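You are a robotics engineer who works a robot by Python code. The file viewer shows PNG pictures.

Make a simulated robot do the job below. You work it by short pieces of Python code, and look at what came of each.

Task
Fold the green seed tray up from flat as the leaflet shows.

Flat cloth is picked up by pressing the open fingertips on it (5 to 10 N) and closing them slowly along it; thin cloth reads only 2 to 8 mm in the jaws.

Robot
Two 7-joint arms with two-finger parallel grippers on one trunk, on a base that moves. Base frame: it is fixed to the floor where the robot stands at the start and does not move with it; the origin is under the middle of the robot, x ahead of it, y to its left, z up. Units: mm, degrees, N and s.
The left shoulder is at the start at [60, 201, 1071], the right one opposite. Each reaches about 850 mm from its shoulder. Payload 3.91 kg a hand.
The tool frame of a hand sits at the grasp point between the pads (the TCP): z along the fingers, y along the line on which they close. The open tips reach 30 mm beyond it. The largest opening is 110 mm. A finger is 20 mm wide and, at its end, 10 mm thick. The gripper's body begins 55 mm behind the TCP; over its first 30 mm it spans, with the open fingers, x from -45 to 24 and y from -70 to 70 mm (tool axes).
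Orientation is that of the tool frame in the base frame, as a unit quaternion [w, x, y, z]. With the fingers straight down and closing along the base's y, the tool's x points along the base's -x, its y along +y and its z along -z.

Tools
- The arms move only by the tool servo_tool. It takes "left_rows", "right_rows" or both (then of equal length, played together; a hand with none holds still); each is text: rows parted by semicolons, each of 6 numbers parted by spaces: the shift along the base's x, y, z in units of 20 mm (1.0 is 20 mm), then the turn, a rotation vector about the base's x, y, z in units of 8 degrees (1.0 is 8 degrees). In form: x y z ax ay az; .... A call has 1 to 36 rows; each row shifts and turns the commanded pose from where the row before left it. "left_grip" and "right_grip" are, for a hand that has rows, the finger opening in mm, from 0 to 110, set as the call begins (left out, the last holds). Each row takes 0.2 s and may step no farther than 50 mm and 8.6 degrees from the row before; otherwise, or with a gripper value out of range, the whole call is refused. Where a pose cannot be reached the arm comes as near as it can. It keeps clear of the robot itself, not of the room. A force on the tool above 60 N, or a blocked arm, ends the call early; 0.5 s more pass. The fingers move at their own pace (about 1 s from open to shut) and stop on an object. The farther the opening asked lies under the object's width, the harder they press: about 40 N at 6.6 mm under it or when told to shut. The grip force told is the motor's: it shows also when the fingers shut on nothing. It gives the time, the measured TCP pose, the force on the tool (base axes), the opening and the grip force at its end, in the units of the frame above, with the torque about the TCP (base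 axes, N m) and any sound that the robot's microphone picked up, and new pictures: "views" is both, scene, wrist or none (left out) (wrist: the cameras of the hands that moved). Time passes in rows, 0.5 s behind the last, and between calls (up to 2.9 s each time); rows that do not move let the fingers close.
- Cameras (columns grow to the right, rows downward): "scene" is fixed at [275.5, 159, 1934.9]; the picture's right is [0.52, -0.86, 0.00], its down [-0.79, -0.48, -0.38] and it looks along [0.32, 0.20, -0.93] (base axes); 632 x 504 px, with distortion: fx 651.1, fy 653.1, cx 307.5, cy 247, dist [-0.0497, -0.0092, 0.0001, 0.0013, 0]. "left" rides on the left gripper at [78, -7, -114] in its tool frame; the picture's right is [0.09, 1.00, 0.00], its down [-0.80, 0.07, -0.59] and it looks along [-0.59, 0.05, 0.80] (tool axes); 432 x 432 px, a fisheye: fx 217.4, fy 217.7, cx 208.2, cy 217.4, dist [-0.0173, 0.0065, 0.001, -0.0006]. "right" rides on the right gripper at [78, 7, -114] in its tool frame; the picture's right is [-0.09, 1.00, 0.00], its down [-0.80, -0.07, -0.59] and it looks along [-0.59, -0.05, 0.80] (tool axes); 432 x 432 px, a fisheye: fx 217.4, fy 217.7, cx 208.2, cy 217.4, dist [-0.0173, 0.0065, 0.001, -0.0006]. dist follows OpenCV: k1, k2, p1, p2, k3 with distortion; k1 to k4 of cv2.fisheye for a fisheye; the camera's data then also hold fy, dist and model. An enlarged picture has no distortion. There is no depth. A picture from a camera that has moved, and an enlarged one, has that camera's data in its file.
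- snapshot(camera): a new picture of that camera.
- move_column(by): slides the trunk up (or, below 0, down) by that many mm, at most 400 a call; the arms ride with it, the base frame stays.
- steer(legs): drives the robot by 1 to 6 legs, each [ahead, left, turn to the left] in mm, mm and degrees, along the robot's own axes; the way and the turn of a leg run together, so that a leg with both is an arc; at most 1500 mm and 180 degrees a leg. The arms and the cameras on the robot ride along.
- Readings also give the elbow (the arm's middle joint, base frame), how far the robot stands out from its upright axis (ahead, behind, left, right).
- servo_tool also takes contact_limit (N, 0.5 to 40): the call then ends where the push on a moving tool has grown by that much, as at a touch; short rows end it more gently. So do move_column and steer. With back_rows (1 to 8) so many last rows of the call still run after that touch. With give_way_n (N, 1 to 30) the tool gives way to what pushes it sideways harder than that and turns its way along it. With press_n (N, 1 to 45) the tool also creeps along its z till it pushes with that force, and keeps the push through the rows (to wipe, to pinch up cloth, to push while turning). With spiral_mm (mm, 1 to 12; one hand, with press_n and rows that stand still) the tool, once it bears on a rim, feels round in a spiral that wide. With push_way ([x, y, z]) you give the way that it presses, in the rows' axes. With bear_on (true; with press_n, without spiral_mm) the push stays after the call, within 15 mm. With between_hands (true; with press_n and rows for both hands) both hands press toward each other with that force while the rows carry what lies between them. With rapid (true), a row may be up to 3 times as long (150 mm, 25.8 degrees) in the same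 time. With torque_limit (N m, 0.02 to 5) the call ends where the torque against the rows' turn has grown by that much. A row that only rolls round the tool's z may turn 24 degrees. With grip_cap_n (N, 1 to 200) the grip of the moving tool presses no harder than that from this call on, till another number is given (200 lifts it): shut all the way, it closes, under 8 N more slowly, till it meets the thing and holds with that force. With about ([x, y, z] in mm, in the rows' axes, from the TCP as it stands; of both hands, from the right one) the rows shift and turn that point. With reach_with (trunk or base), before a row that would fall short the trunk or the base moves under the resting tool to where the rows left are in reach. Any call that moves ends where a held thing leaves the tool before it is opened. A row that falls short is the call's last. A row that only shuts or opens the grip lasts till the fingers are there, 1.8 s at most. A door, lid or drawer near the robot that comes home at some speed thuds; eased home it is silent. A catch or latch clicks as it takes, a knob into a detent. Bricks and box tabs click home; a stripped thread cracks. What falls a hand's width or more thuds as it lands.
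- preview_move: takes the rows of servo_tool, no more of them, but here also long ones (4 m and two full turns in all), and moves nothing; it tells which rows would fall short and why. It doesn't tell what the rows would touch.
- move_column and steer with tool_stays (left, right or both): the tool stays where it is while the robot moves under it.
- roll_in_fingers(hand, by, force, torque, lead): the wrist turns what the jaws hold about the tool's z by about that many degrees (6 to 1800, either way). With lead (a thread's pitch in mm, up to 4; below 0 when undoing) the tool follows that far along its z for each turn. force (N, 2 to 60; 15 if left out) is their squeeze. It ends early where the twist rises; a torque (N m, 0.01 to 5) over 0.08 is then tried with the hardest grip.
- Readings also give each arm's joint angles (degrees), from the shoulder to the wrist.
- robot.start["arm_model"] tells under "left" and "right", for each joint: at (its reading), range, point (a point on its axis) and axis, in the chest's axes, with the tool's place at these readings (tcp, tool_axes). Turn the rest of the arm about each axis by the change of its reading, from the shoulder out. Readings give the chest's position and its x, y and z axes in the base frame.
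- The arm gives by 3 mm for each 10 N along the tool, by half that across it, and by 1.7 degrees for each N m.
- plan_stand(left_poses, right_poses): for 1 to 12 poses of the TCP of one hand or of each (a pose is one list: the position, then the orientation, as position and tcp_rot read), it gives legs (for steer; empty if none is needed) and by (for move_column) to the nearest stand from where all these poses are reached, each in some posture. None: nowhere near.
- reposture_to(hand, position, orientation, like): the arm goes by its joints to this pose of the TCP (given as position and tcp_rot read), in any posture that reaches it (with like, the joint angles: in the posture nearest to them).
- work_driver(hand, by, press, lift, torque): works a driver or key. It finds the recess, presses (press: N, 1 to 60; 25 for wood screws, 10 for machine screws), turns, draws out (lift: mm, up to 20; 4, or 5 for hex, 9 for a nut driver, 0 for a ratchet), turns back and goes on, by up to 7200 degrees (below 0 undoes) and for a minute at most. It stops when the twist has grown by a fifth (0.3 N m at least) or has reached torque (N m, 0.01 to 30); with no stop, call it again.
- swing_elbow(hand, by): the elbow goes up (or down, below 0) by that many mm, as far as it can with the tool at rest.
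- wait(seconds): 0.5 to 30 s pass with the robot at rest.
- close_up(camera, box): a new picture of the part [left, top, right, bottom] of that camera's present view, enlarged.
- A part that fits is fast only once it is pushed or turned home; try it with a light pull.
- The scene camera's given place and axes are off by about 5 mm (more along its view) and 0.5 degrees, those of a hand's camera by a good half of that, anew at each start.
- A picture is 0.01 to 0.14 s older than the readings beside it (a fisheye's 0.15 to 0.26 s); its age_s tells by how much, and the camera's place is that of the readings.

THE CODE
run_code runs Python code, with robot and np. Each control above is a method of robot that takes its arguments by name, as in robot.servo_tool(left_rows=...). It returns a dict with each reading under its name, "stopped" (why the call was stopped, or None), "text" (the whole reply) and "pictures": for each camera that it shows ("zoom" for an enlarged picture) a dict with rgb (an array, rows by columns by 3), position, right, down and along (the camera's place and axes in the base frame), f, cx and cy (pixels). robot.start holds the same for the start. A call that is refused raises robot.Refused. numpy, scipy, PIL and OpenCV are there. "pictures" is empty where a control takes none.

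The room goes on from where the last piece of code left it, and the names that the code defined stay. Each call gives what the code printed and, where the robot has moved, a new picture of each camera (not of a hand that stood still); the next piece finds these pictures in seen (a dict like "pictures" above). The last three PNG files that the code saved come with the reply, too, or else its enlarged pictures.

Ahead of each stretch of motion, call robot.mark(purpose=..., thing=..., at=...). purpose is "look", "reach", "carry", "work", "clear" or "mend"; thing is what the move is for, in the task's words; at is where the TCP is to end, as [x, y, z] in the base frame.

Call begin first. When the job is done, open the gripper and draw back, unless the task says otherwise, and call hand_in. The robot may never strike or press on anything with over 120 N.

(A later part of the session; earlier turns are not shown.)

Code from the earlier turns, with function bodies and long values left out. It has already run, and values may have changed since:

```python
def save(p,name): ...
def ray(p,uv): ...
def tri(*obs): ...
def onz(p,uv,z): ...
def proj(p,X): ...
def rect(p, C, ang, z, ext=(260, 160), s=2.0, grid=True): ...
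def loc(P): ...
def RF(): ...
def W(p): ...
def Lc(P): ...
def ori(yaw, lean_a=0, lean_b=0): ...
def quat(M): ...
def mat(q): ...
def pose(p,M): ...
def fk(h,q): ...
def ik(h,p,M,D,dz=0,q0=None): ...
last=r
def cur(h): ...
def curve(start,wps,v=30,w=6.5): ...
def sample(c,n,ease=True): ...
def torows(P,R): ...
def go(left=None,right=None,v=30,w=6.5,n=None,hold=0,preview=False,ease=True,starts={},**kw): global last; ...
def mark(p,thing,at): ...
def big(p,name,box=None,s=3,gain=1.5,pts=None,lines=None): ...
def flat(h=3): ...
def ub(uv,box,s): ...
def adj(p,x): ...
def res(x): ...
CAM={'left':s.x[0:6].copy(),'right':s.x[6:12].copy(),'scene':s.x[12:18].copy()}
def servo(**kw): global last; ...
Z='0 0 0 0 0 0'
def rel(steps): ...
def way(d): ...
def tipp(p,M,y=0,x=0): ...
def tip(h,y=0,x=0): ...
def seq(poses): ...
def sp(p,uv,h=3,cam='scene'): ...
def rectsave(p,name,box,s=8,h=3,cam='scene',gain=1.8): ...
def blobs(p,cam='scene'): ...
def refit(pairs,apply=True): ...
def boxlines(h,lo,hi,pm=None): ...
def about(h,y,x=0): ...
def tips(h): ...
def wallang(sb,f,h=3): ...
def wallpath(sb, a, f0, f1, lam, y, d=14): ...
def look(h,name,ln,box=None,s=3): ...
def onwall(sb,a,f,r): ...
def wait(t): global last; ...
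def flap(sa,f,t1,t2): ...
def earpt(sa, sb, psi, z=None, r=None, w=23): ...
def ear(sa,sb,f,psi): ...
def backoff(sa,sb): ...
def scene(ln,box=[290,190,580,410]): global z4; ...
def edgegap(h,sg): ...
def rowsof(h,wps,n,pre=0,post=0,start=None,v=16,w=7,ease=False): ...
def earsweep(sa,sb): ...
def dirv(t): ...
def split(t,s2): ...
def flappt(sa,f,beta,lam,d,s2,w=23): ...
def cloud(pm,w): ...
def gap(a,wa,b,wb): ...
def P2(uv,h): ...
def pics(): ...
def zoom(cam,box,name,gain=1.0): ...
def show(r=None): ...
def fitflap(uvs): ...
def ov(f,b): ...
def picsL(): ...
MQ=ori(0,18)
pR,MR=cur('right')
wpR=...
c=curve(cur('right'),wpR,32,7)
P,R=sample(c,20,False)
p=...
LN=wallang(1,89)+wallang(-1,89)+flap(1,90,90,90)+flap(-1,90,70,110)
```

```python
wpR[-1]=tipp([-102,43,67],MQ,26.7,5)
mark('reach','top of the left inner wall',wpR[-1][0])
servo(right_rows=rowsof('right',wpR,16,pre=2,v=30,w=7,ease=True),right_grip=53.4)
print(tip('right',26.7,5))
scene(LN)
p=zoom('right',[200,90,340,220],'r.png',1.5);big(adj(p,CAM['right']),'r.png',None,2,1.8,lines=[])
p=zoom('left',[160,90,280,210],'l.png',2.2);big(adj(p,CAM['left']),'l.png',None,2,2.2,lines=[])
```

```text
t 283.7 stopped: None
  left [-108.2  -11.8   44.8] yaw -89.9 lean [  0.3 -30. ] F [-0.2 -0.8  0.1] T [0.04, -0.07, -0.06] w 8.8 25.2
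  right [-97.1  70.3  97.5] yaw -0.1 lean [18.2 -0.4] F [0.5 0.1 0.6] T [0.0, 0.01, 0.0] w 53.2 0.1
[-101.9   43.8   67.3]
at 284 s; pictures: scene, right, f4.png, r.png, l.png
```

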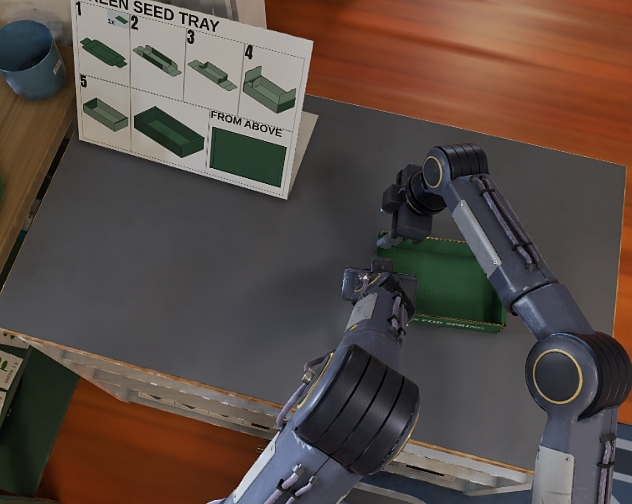

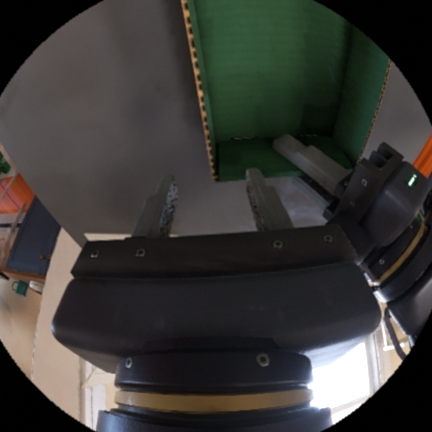

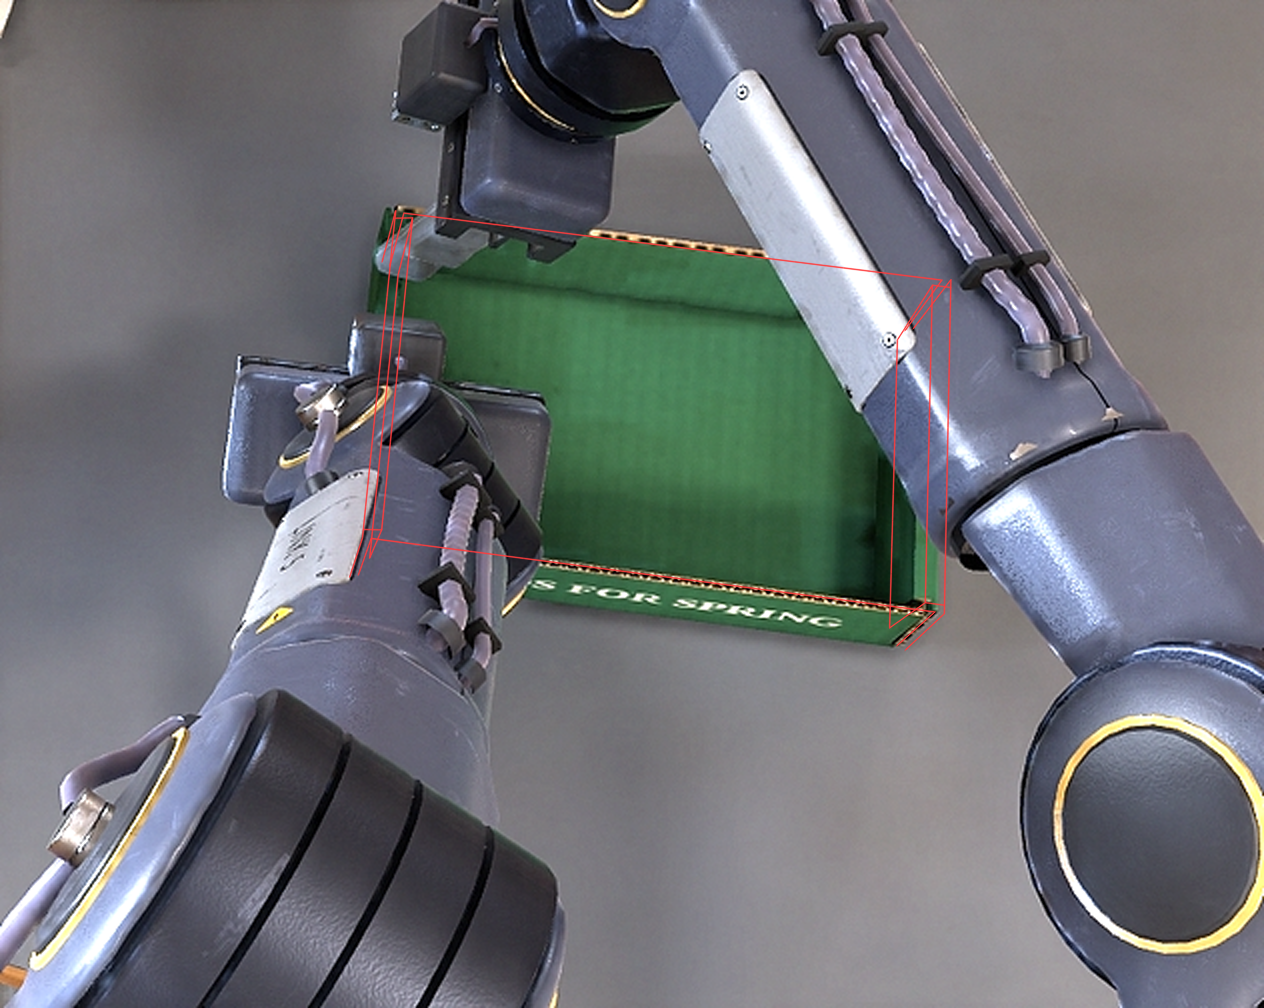

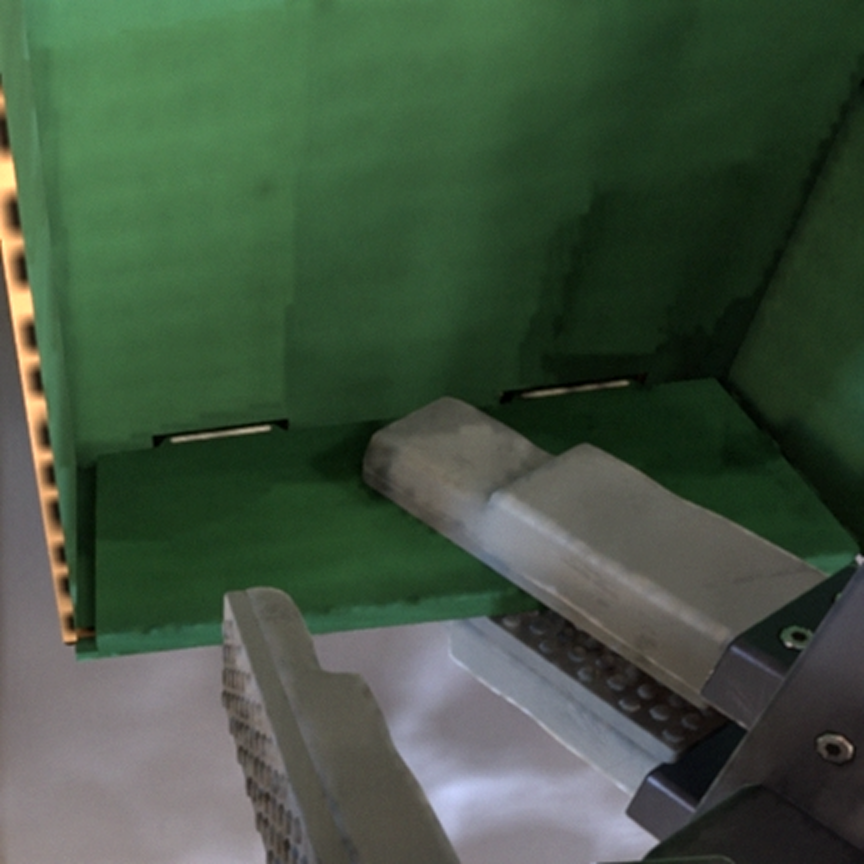

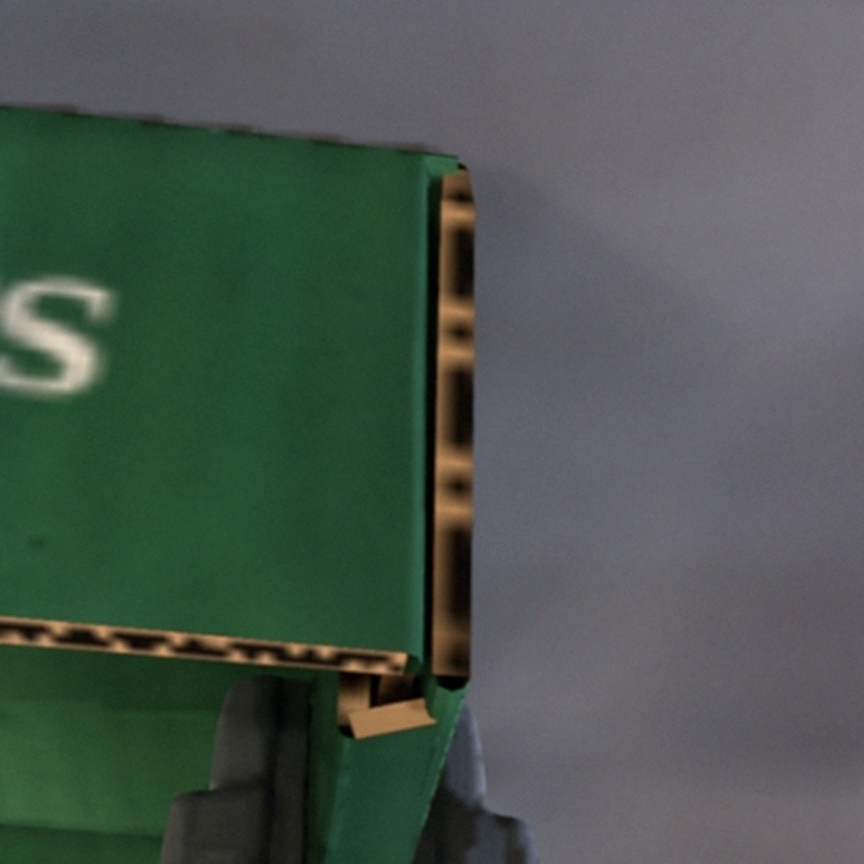

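```python
mark('work','top of the left inner wall',cur('right')[0]+[-1,0,-12])
servo(right_rows=rel([[-0.5,0,-4],[-0.5,0,-4],[0,0,-3],[0,0,-3],[0,0,-3],[0,0,-3],[0,0,-2],[0,0,0]]),left_rows='; '.join([Z]*8),left_grip=0,grip_cap_n=3)
print(tip('right',26.7,5));print(last['text'])
def picsL():
    p=zoom('right',[205,110,335,190],'r.png',1.5);big(adj(p,CAM['right']),'r.png',None,2,2.0,lines=[])
    p=zoom('left',[160,90,280,210],'l.png',2.2);big(adj(p,CAM['left']),'l.png',None,2,2.6,lines=[])
picsL()
```

```text
t 285.4 stopped: None
  left [-108.   -12.    44.5] yaw -90.2 lean [  0.4 -30. ] F [1.2 1.5 0.4] T [0.01, 0.05, -0.03] w 8.8 25.5
  right [-97.2  71.4  84.7] yaw -0.4 lean [19.1  0.1] F [-1.9 -2.4 21.2] T [-0.66, 0.28, -0.01] w 53.5 0.9
[-102.5   44.6   54.9]
time: 285.4
left_position: [649.5, 244.7, 904.3]
left_tcp_rot: [0.253, -0.193, 0.946, 0.056]
left_ft_force: [1.8, -0.5, 0.4]
left_ft_torque: [0.05, 0.01, -0.03]
left_gripper_width: 8.8
left_gripper_force: 25.5
left_joint angles: [-44.5, 53.3, -36.9, 105.7, -21.9, 8.9, 47.8]
left_elbow: [398.3, 169.9, 1326.9]
right_position: [730.4, 267.6, 944.5]
right_tcp_rot: [-0.09, 0.821, -0.546, -0.139]
right_ft_force: [-2.9, 0.8, 21.2]
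right_ft_torque: [0.0, 0.72, -0.01]
right_gripper_width: 53.5
right_gripper_force: 0.9
right_joint angles: [-16.0, 74.8, 19.8, 39.0, -19.9, 71.7, -66.4]
right_elbow: [582.0, -24.2, 1188.6]
left joints allow a turn about the tool's z of: [270.0, -210.0]
right joints allow a turn about the tool's z of: [260.0, -120.0]
trunk travel left (down, up): [-515.0, 75.0]
robot x, y, heading: [179.8, 13.0, 16.2]
stands out: [660.0, 292.0, 299.0, 289.0]
chest position: [162.0, 3.6, 1074.4]
chest axes: [[0.9587, 0.2839, 0.0187], [-0.284, 0.9588, 0.0001], [-0.0179, -0.0054, 0.9998]]
at 285 s; pictures: scene, right, r.png, l.png
```

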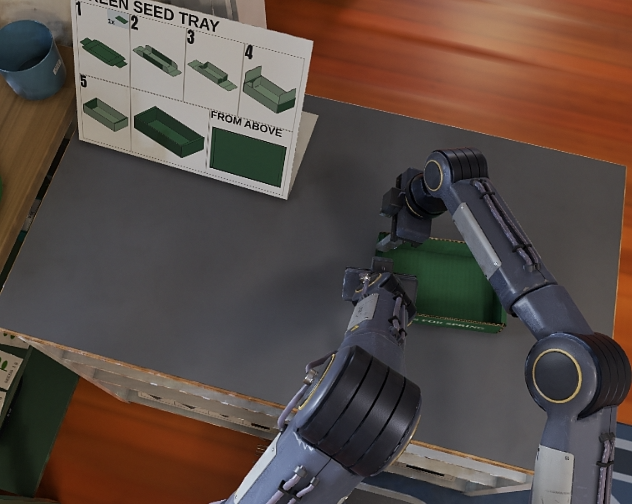

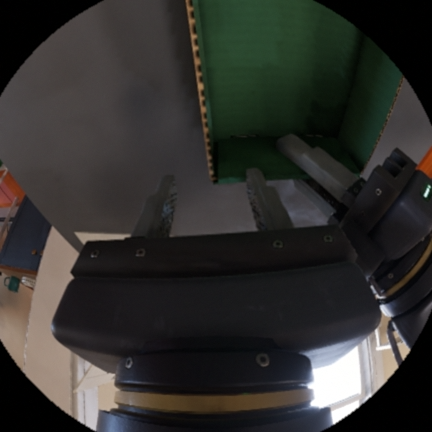

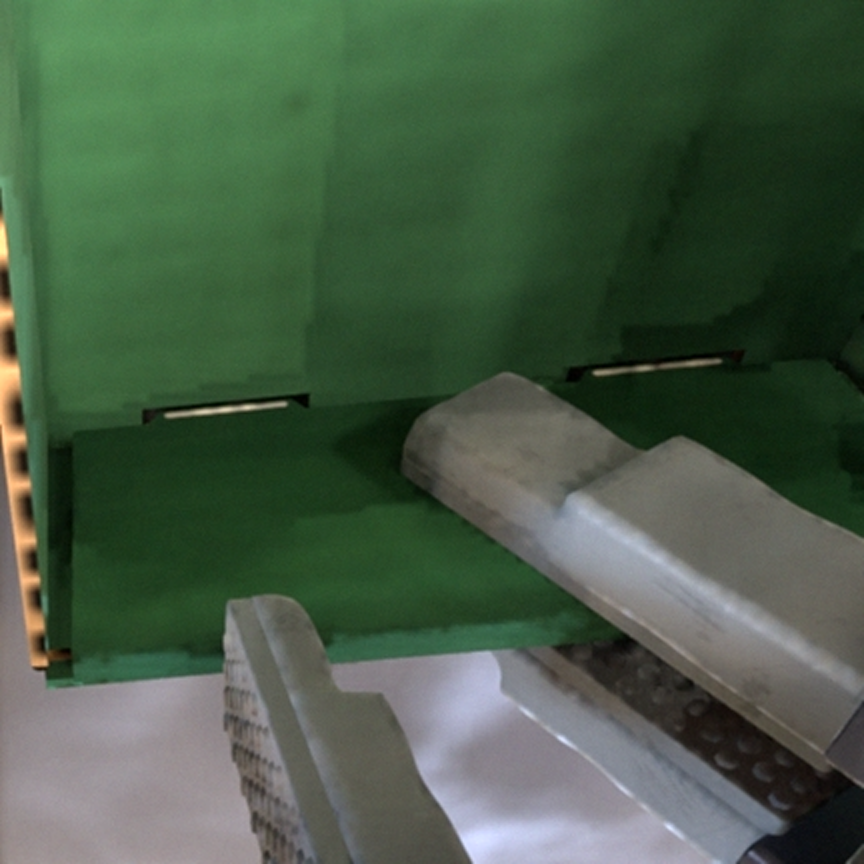

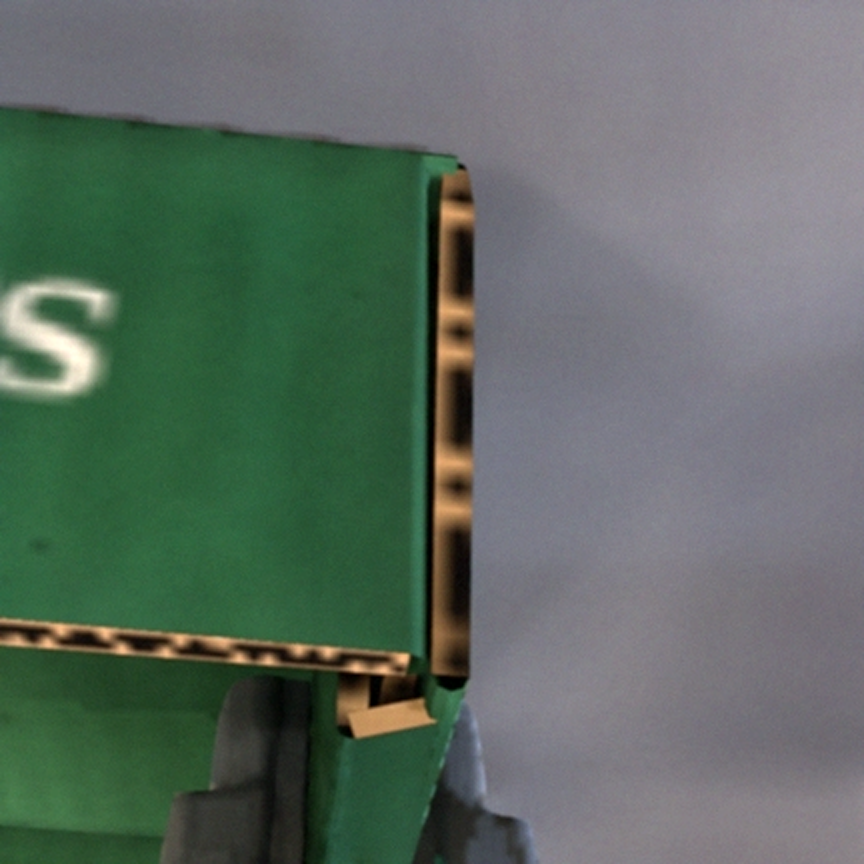

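```python
servo(left_rows='; '.join([Z]*4),left_grip=0,grip_cap_n=2.5)
picsL()
```

```text
t 286.3 stopped: None
  left [-107.9  -11.9   44.5] yaw -90.2 lean [  0.4 -30. ] F [ 1.   1.8 -1.1] T [-0.07, 0.11, -0.04] w 8.8 24.5
  right [-97.2  71.4  84.7] yaw -0.4 lean [19.1  0.1] F [-1.6 -2.2 22.4] T [-0.68, 0.21, -0.02] w 53.5 1.5
at 286 s; pictures: scene, r.png, l.png
```

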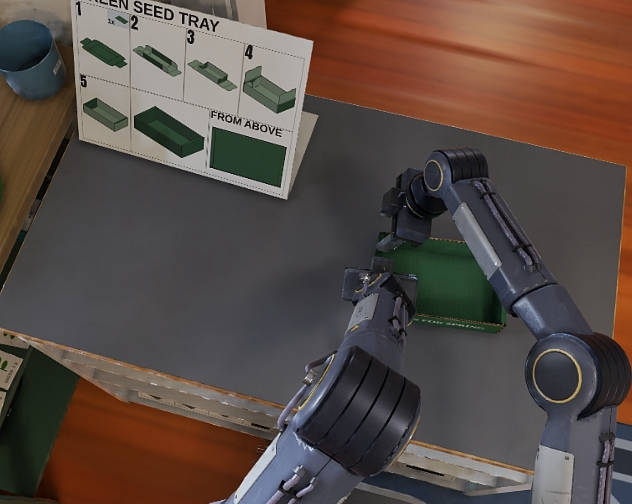

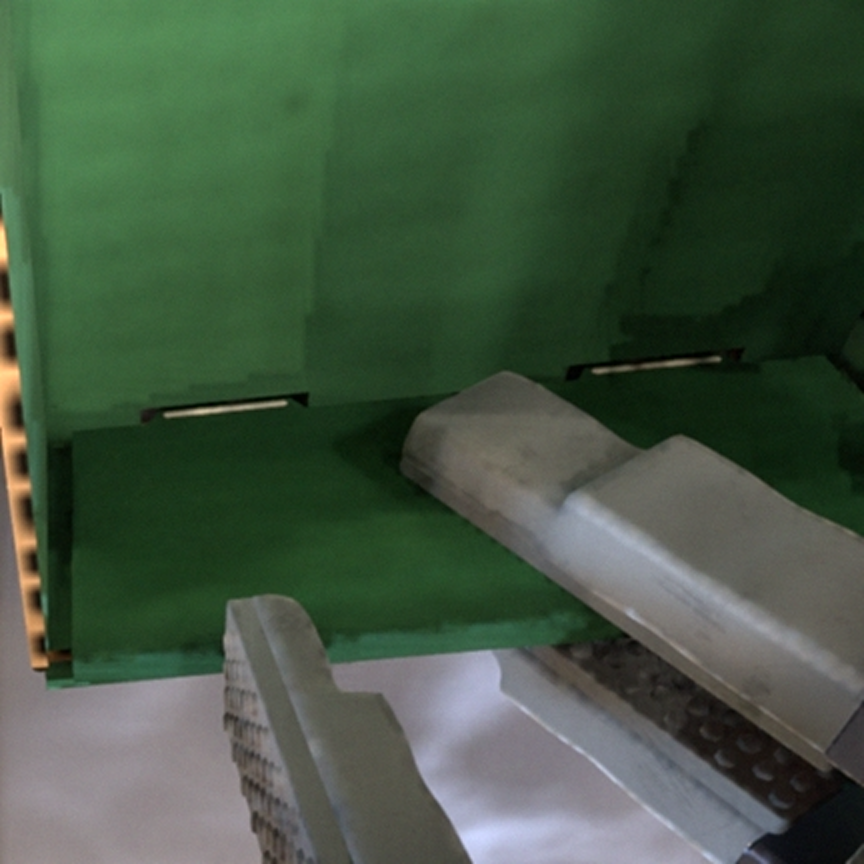

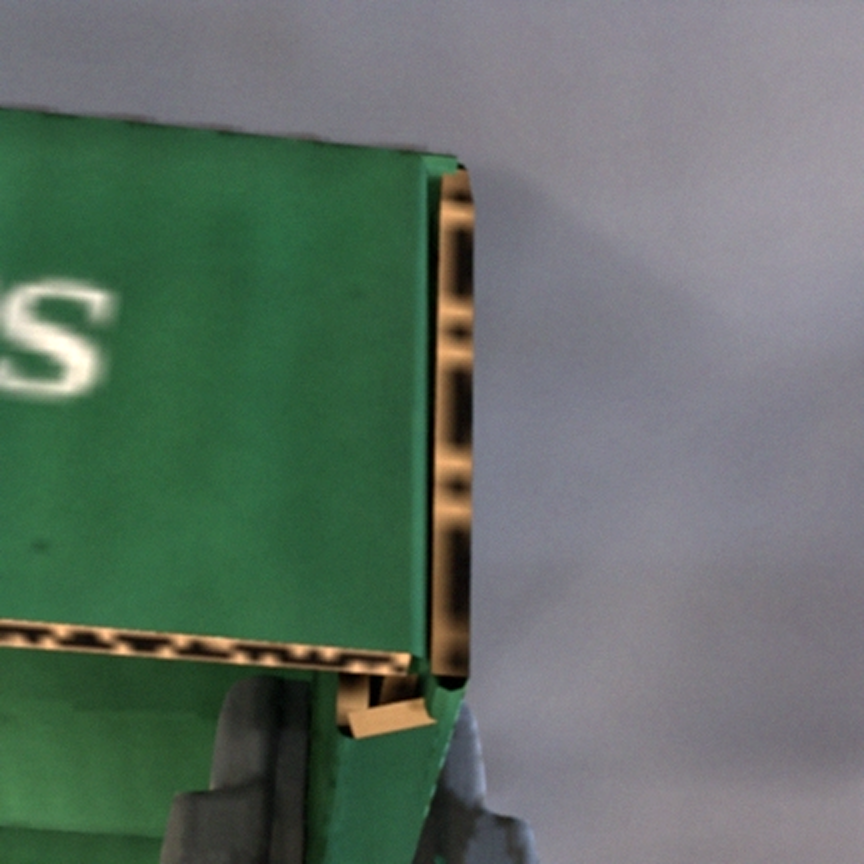

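```python
servo(left_rows='; '.join([Z]*3),left_grip=9.0)
picsL()
```

```text
t 287.7 stopped: None
  left [-107.1  -12.8   47. ] yaw -90.1 lean [  0.4 -29.9] F [ 0.2 -1.7  2.1] T [-0.57, 0.11, -0.03] w 8.8 39.9
  right [-97.1  68.8  83.8] yaw -0.7 lean [18.7 -0. ] F [ 0.2 -1.9 18.6] T [-0.63, 0.14, 0.02] w 53.4 1.2
  > heard: click, click
at 288 s; pictures: scene, r.png, l.png
```

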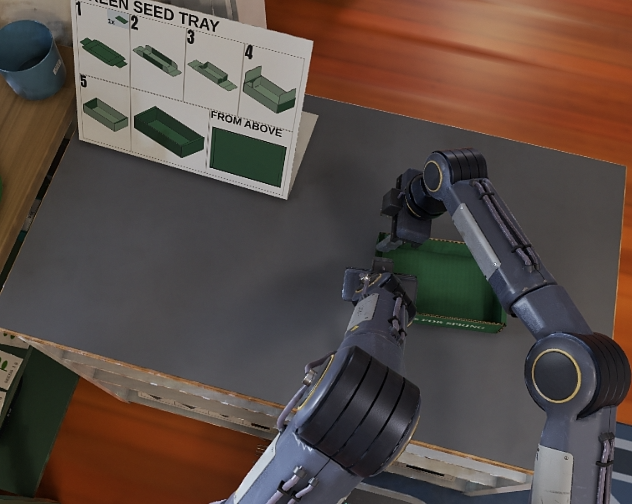

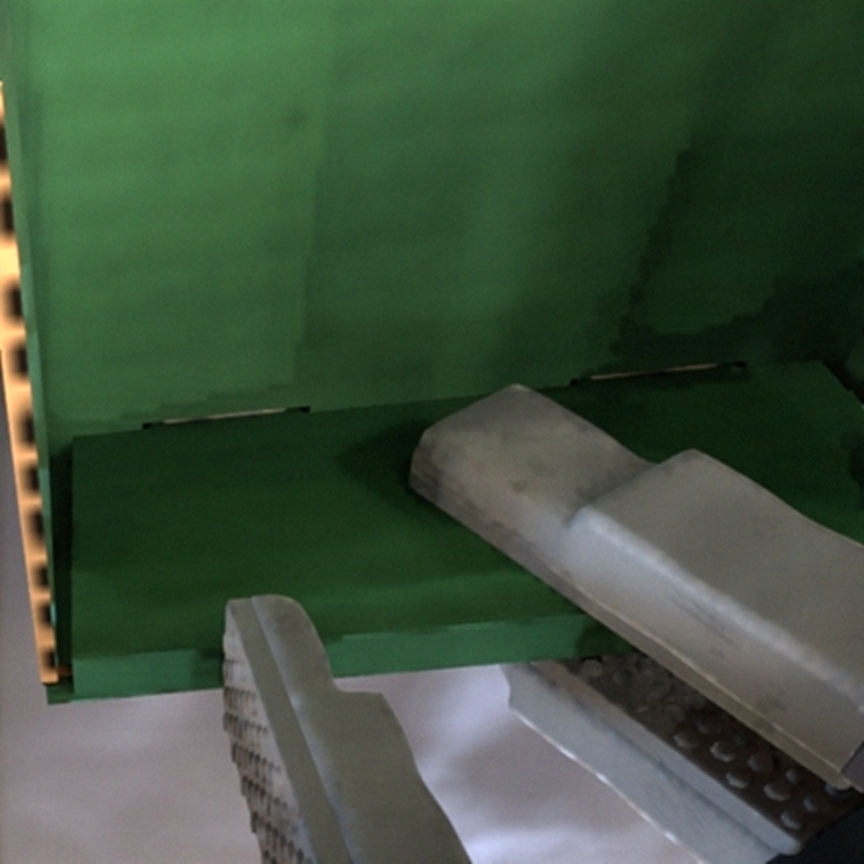

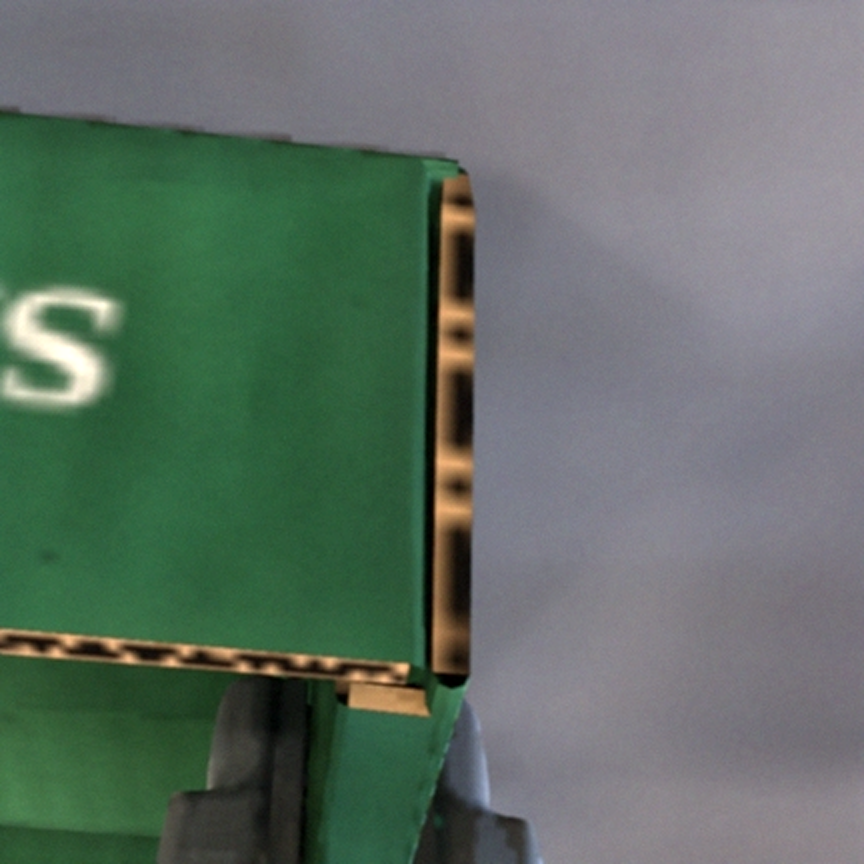

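```python
pL,ML=cur('left')
wpO=[(pL+[0,-32,55],ML),(np.array([-190,-120,170.]),ori(-90,0,-15))]
lr=rowsof('left',wpO,8,pre=3,v=30,w=7,ease=True)
rr=rel([[0,0,0],[0,0,-2.5],[0,0,-2.5]]+[[0,0,0]]*8)
print(robot.preview_move(left_rows=lr,right_rows=rr)['text'])
mark('clear','left end wall',wpO[-1][0])
servo(left_rows=lr,right_rows=rr,left_grip=50,grip_cap_n=200)
p=zoom('right',[205,110,335,190],'r.png',1.5);big(adj(p,CAM['right']),'r.png',None,2,2.0,lines=[])
scene([])
```

```text
every row is in reach
t 290.6 stopped: None
  left [-191.1 -118.5  166.7] yaw -89.7 lean [ -0.1 -15.1] F [-0.4  0.3 -0.5] T [-0.01, 0.03, 0.0] w 50.2 0.1
  right [-97.1  69.   83.4] yaw -0.7 lean [19.1  0.1] F [ 1.3 -2.1 27.7] T [-0.8, 0.21, 0.05] w 53.6 1.0
at 291 s; pictures: scene, left, r.png, f4.png
```

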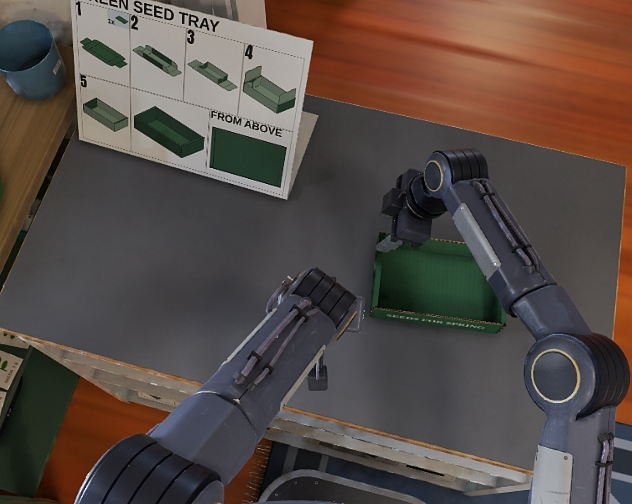

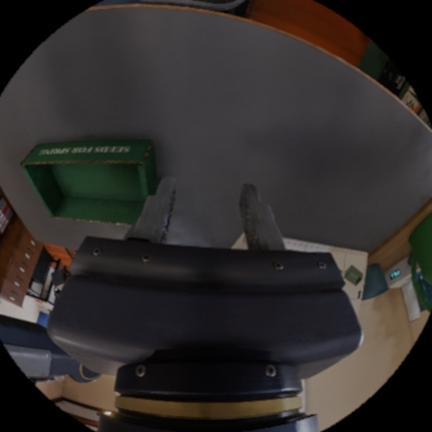

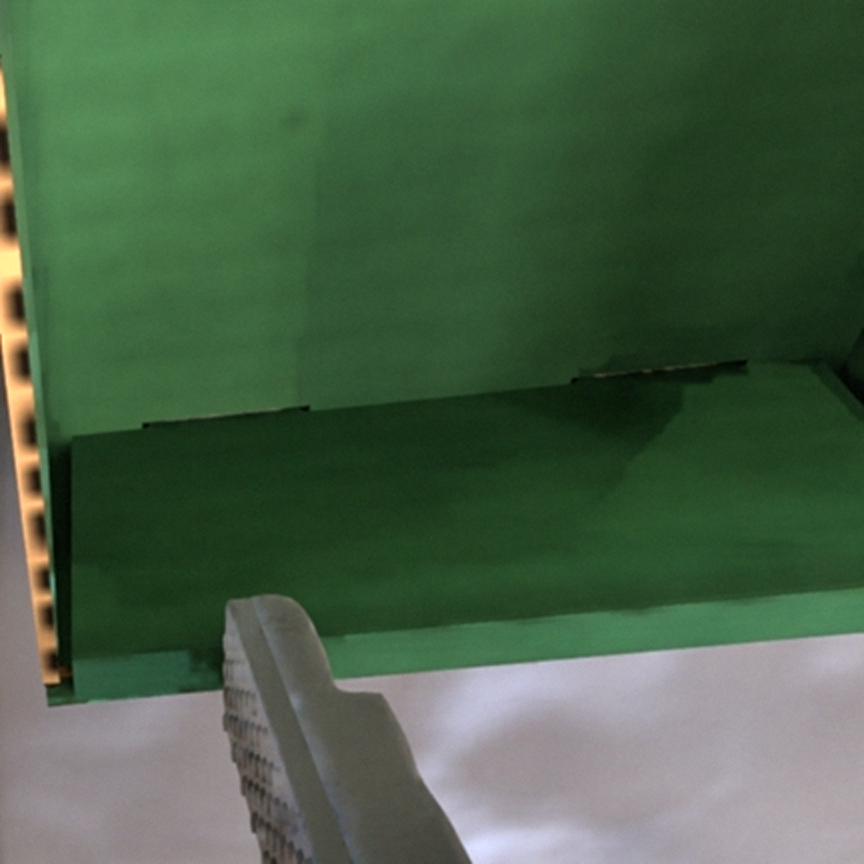

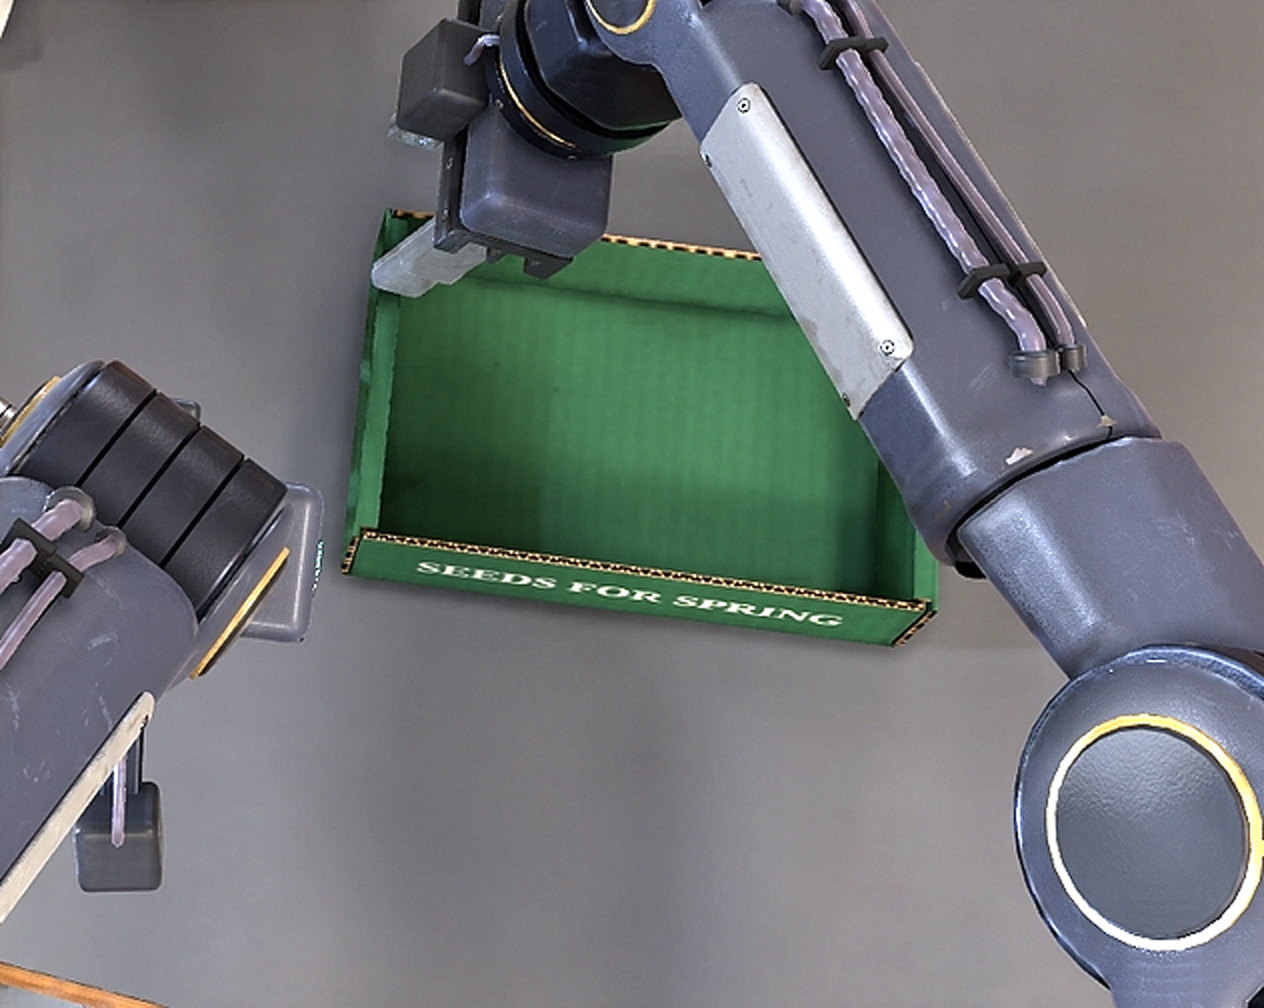

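```python
p=zoom('left',[15,145,90,225],'l.png',2.2);big(adj(p,CAM['left']),'l.png',None,2,3.5,lines=[])
p=zoom('scene',[470,285,520,340],'s.png',1.8);big(adj(p,CAM['scene']),'s.png',None,2,2.4,lines=[])
p=zoom('scene',[360,275,410,325],'s2.png',2.4)
```

```text
at 291 s; pictures: l.png, s.png, s2.png
```

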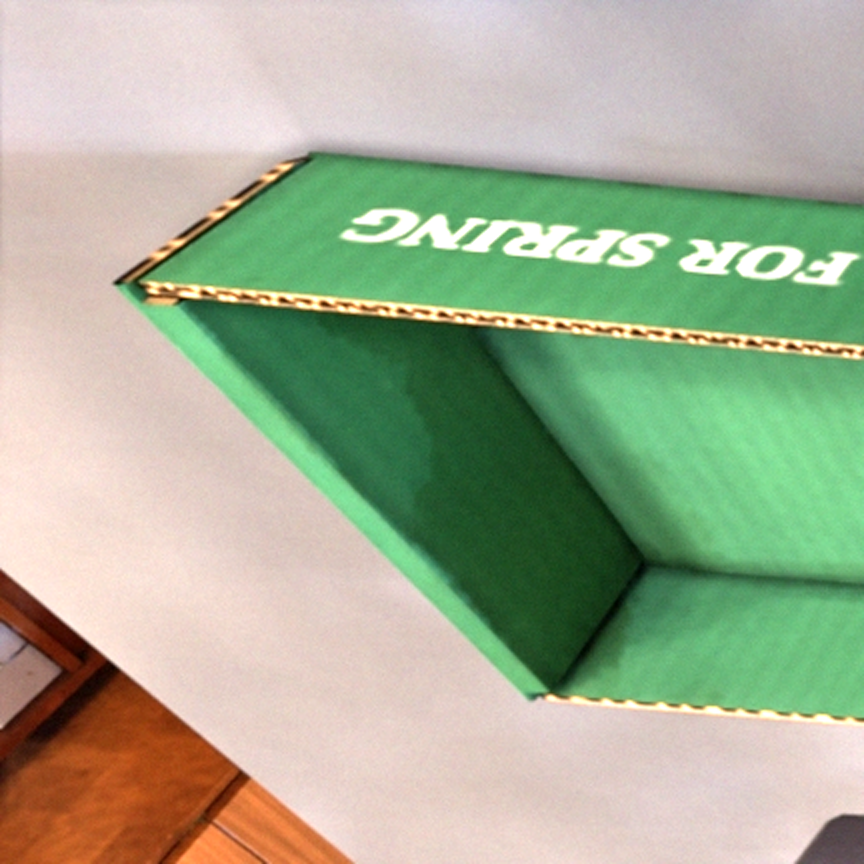

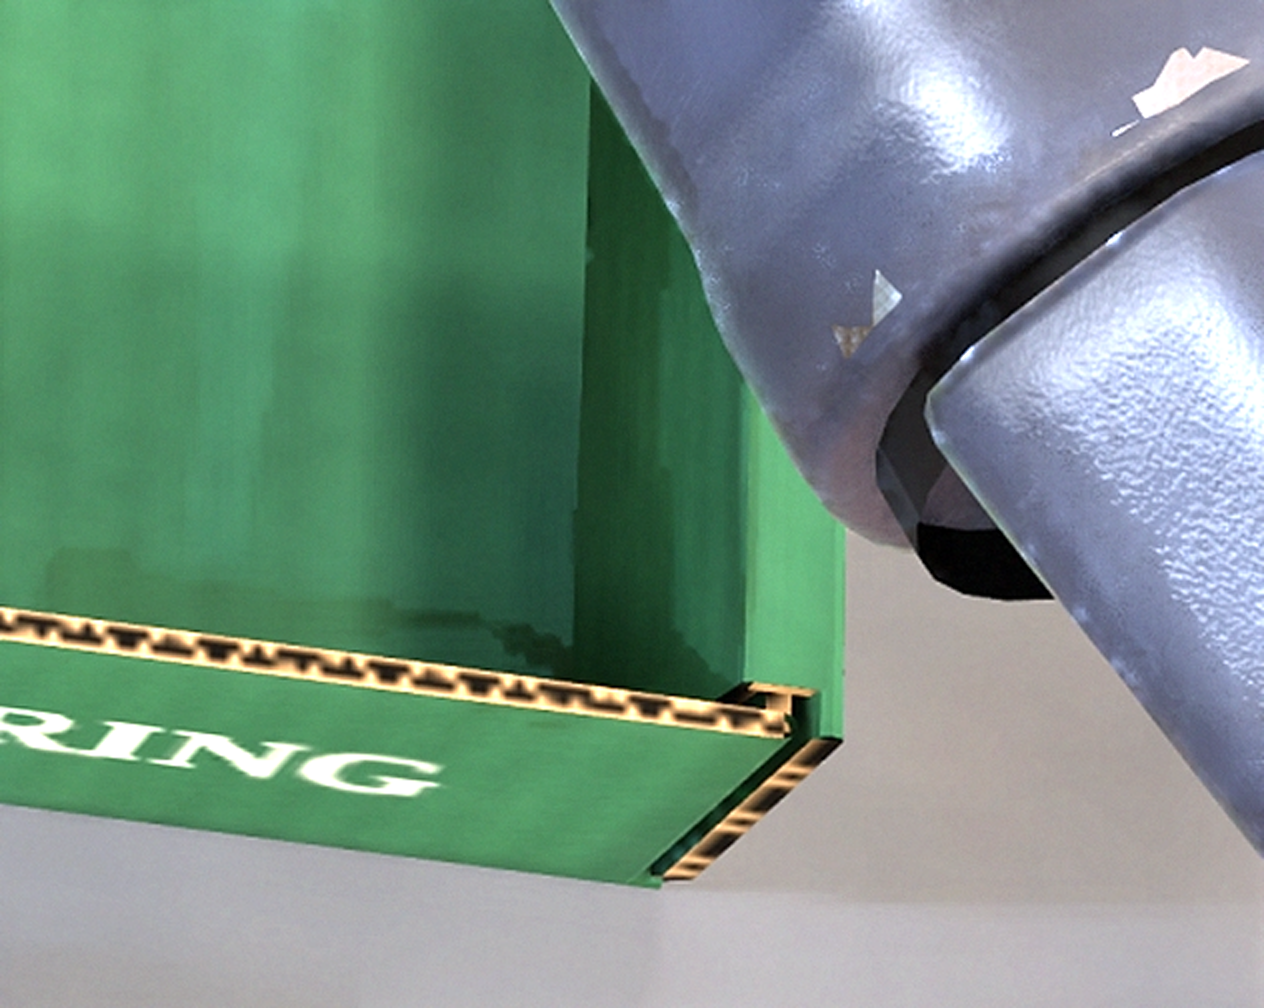

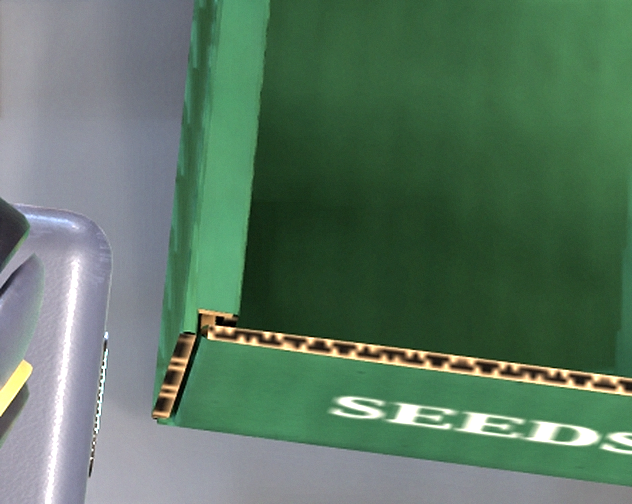

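```python
pR,MR=cur('right')
wpX=[(pR+[3,0,22],MR),(np.array([40,15,165.]),ori(-15,12)),(np.array([215,-70,175.]),ori(-30,5))]
st={'right':(pR-[0,0,14],MR)}
go(right=wpX,v=36,starts=st,preview=True)
mark('clear','green seed tray',wpX[-1][0])
go(right=wpX,v=36,starts=st)
scene([],box=[340,205,540,360])
p=zoom('left',[15,110,175,240],'l.png',2.2);big(adj(p,CAM['left']),'l.png',None,2,2.8,lines=[])
p=zoom('scene',[70,0,320,205],'s.png',1.3);big(adj(p,CAM['scene']),'s.png',None,2,1.4,lines=[])
```

```text
12 every row is in reach
t 293.5 stopped: None
  left [-190.  -118.1  168.5] yaw -89.7 lean [ -0.1 -15. ] F [-0.3  0.6  0. ] T [0.0, 0.0, 0.02] w 50.2 0.0
  right [216.3 -71.1 174.9] yaw -29.6 lean [4.  0.1] F [ 0.1  0.9 -0.7] T [-0.01, 0.03, 0.03] w 53.3 0.1
at 293 s; pictures: scene, right, f4.png, l.png, s.png
```

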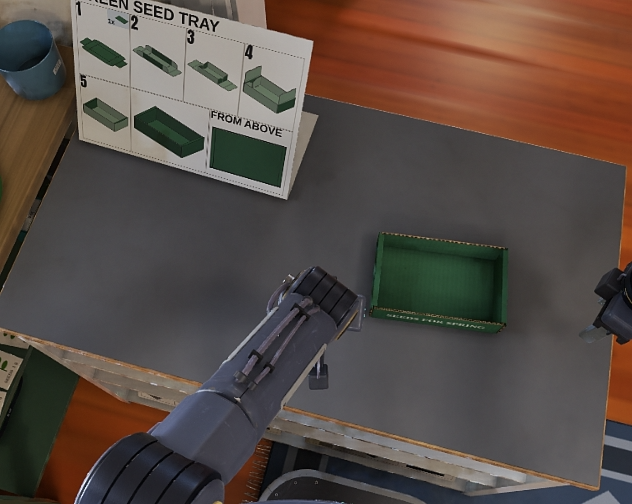

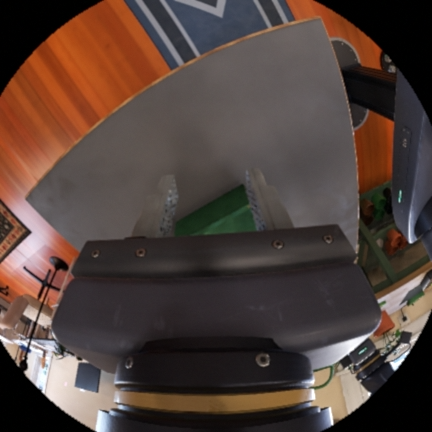

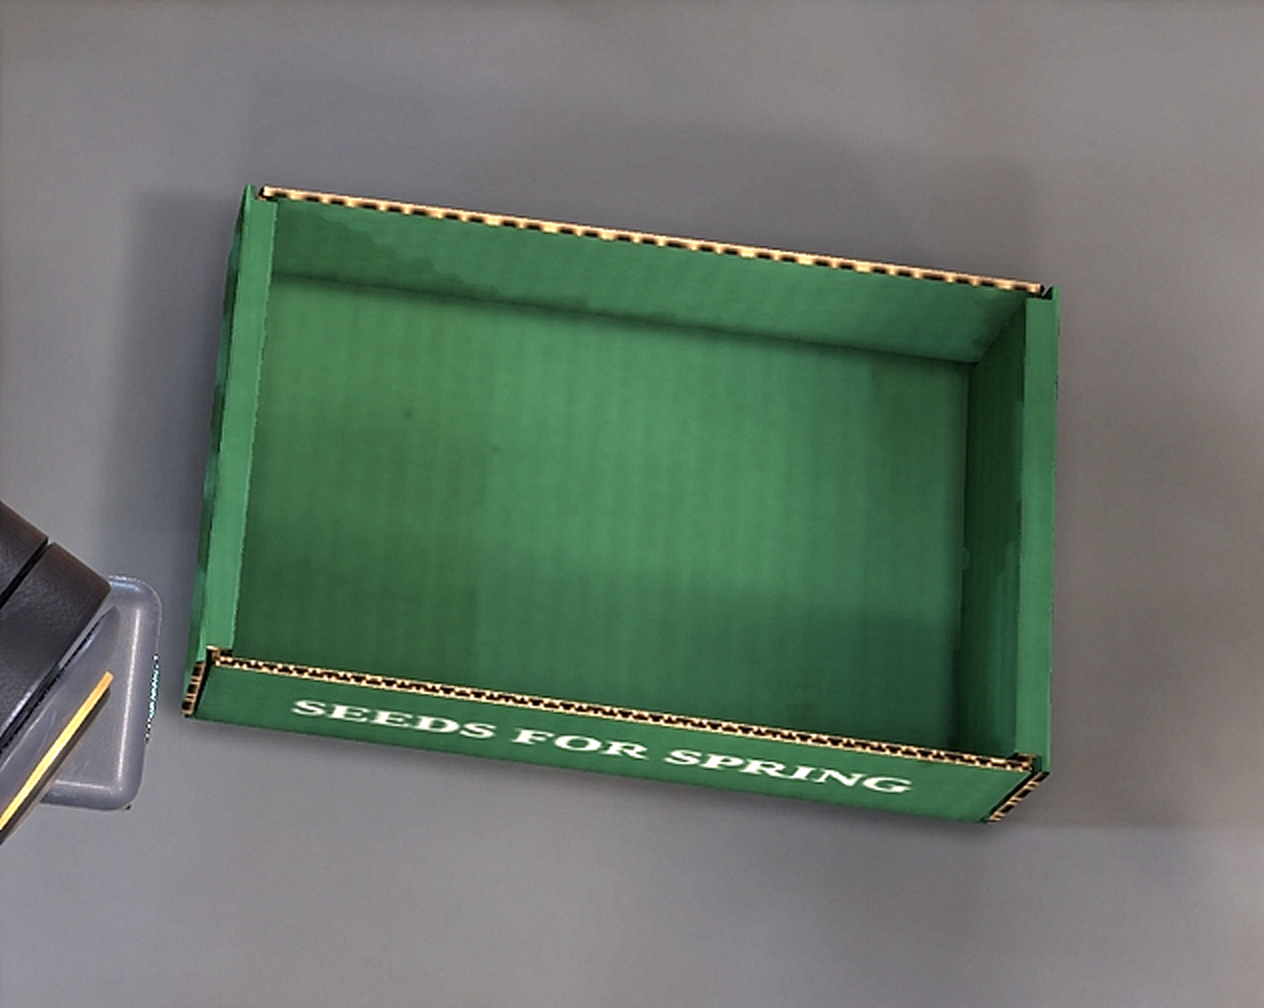

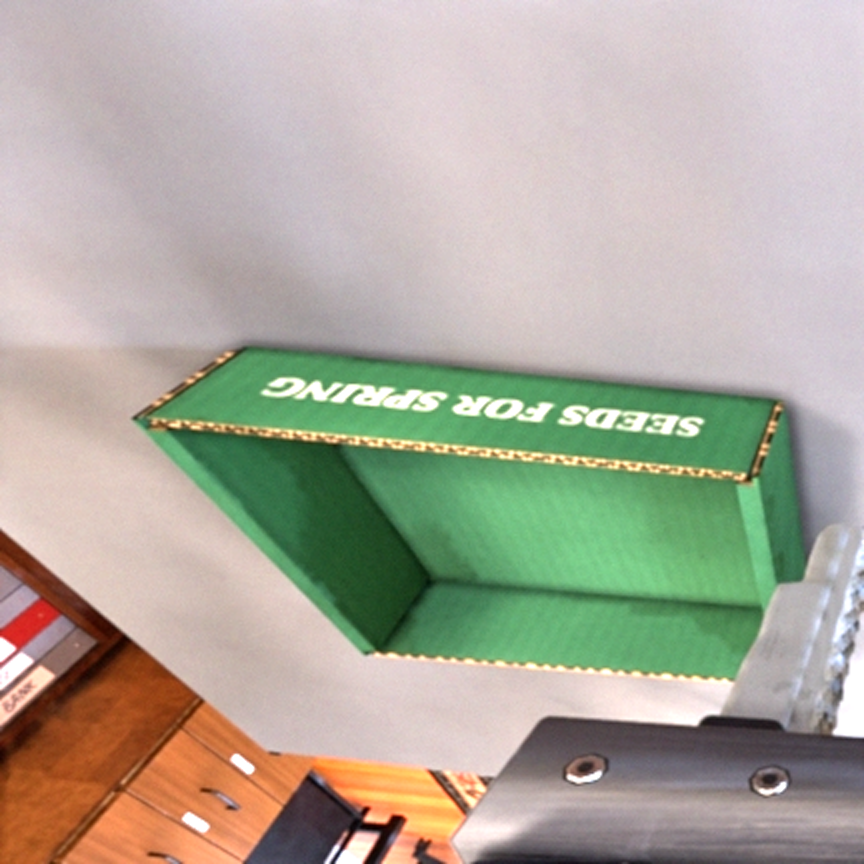

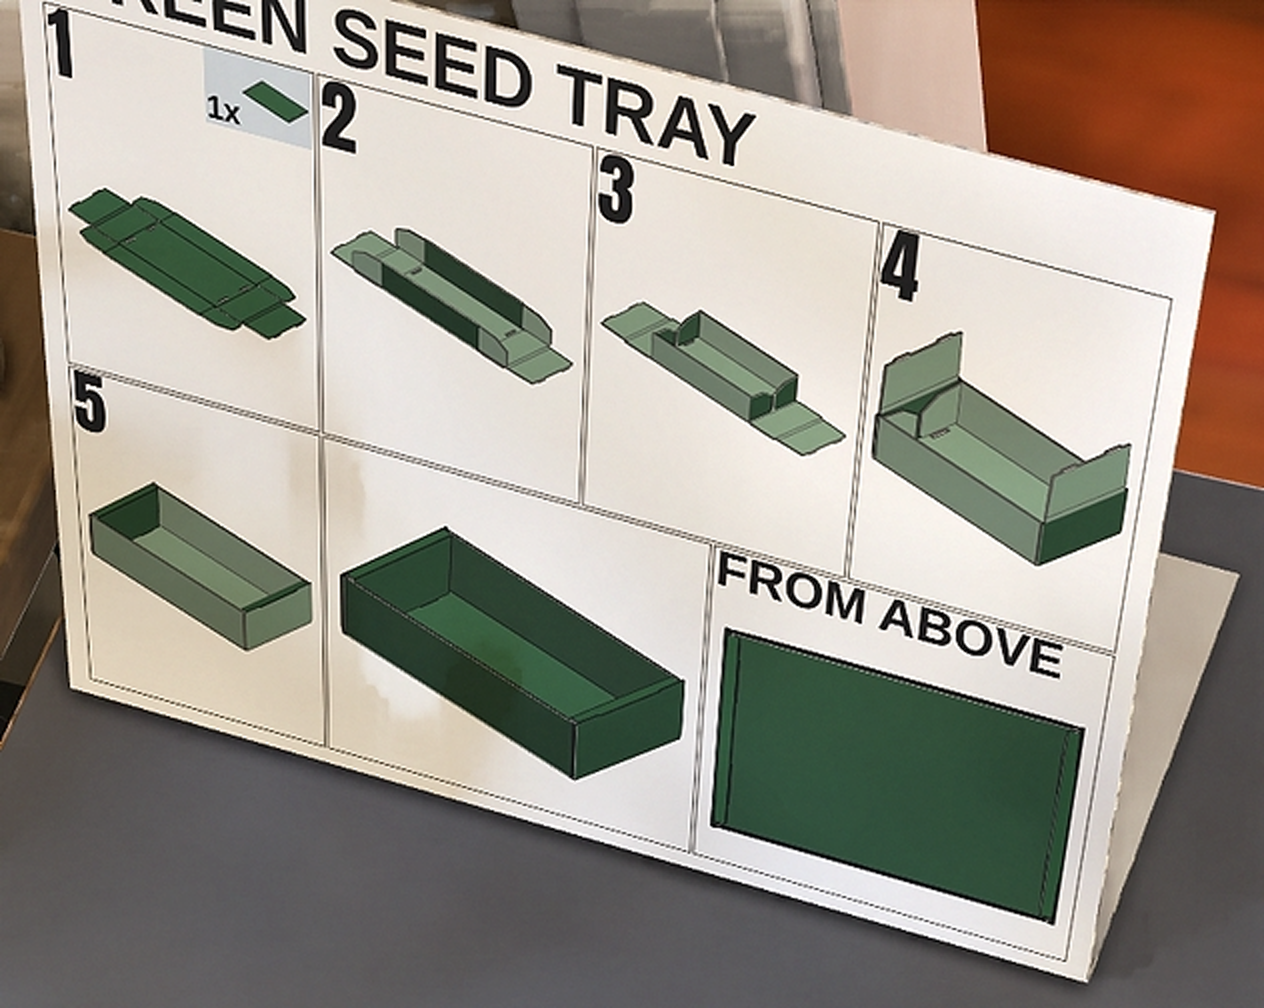

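```python
last=robot.wait(seconds=2);show()
p=zoom('scene',[360,275,410,325],'s2.png',2.4)
p=zoom('scene',[470,240,520,340],'s.png',2.4);big(adj(p,CAM['scene']),'s.png',None,2,2.4,lines=[])
p=zoom('left',[120,130,170,180],'l.png',2.8);big(adj(p,CAM['left']),'l.png',None,2,2.8,lines=[])
```

```text
t 295.5 stopped: None
  left [-190.  -118.2  168.5] yaw -89.7 lean [  0. -15.] F [0.7 0.2 0. ] T [-0.01, 0.0, -0.01] w 50.2 0.0
  right [216.  -71.1 175.1] yaw -29.4 lean [ 4.1 -0.1] F [0.4 0.2 0.3] T [0.01, 0.02, -0.03] w 53.3 0.0
at 295 s; pictures: scene, s2.png, s.png, l.png
```

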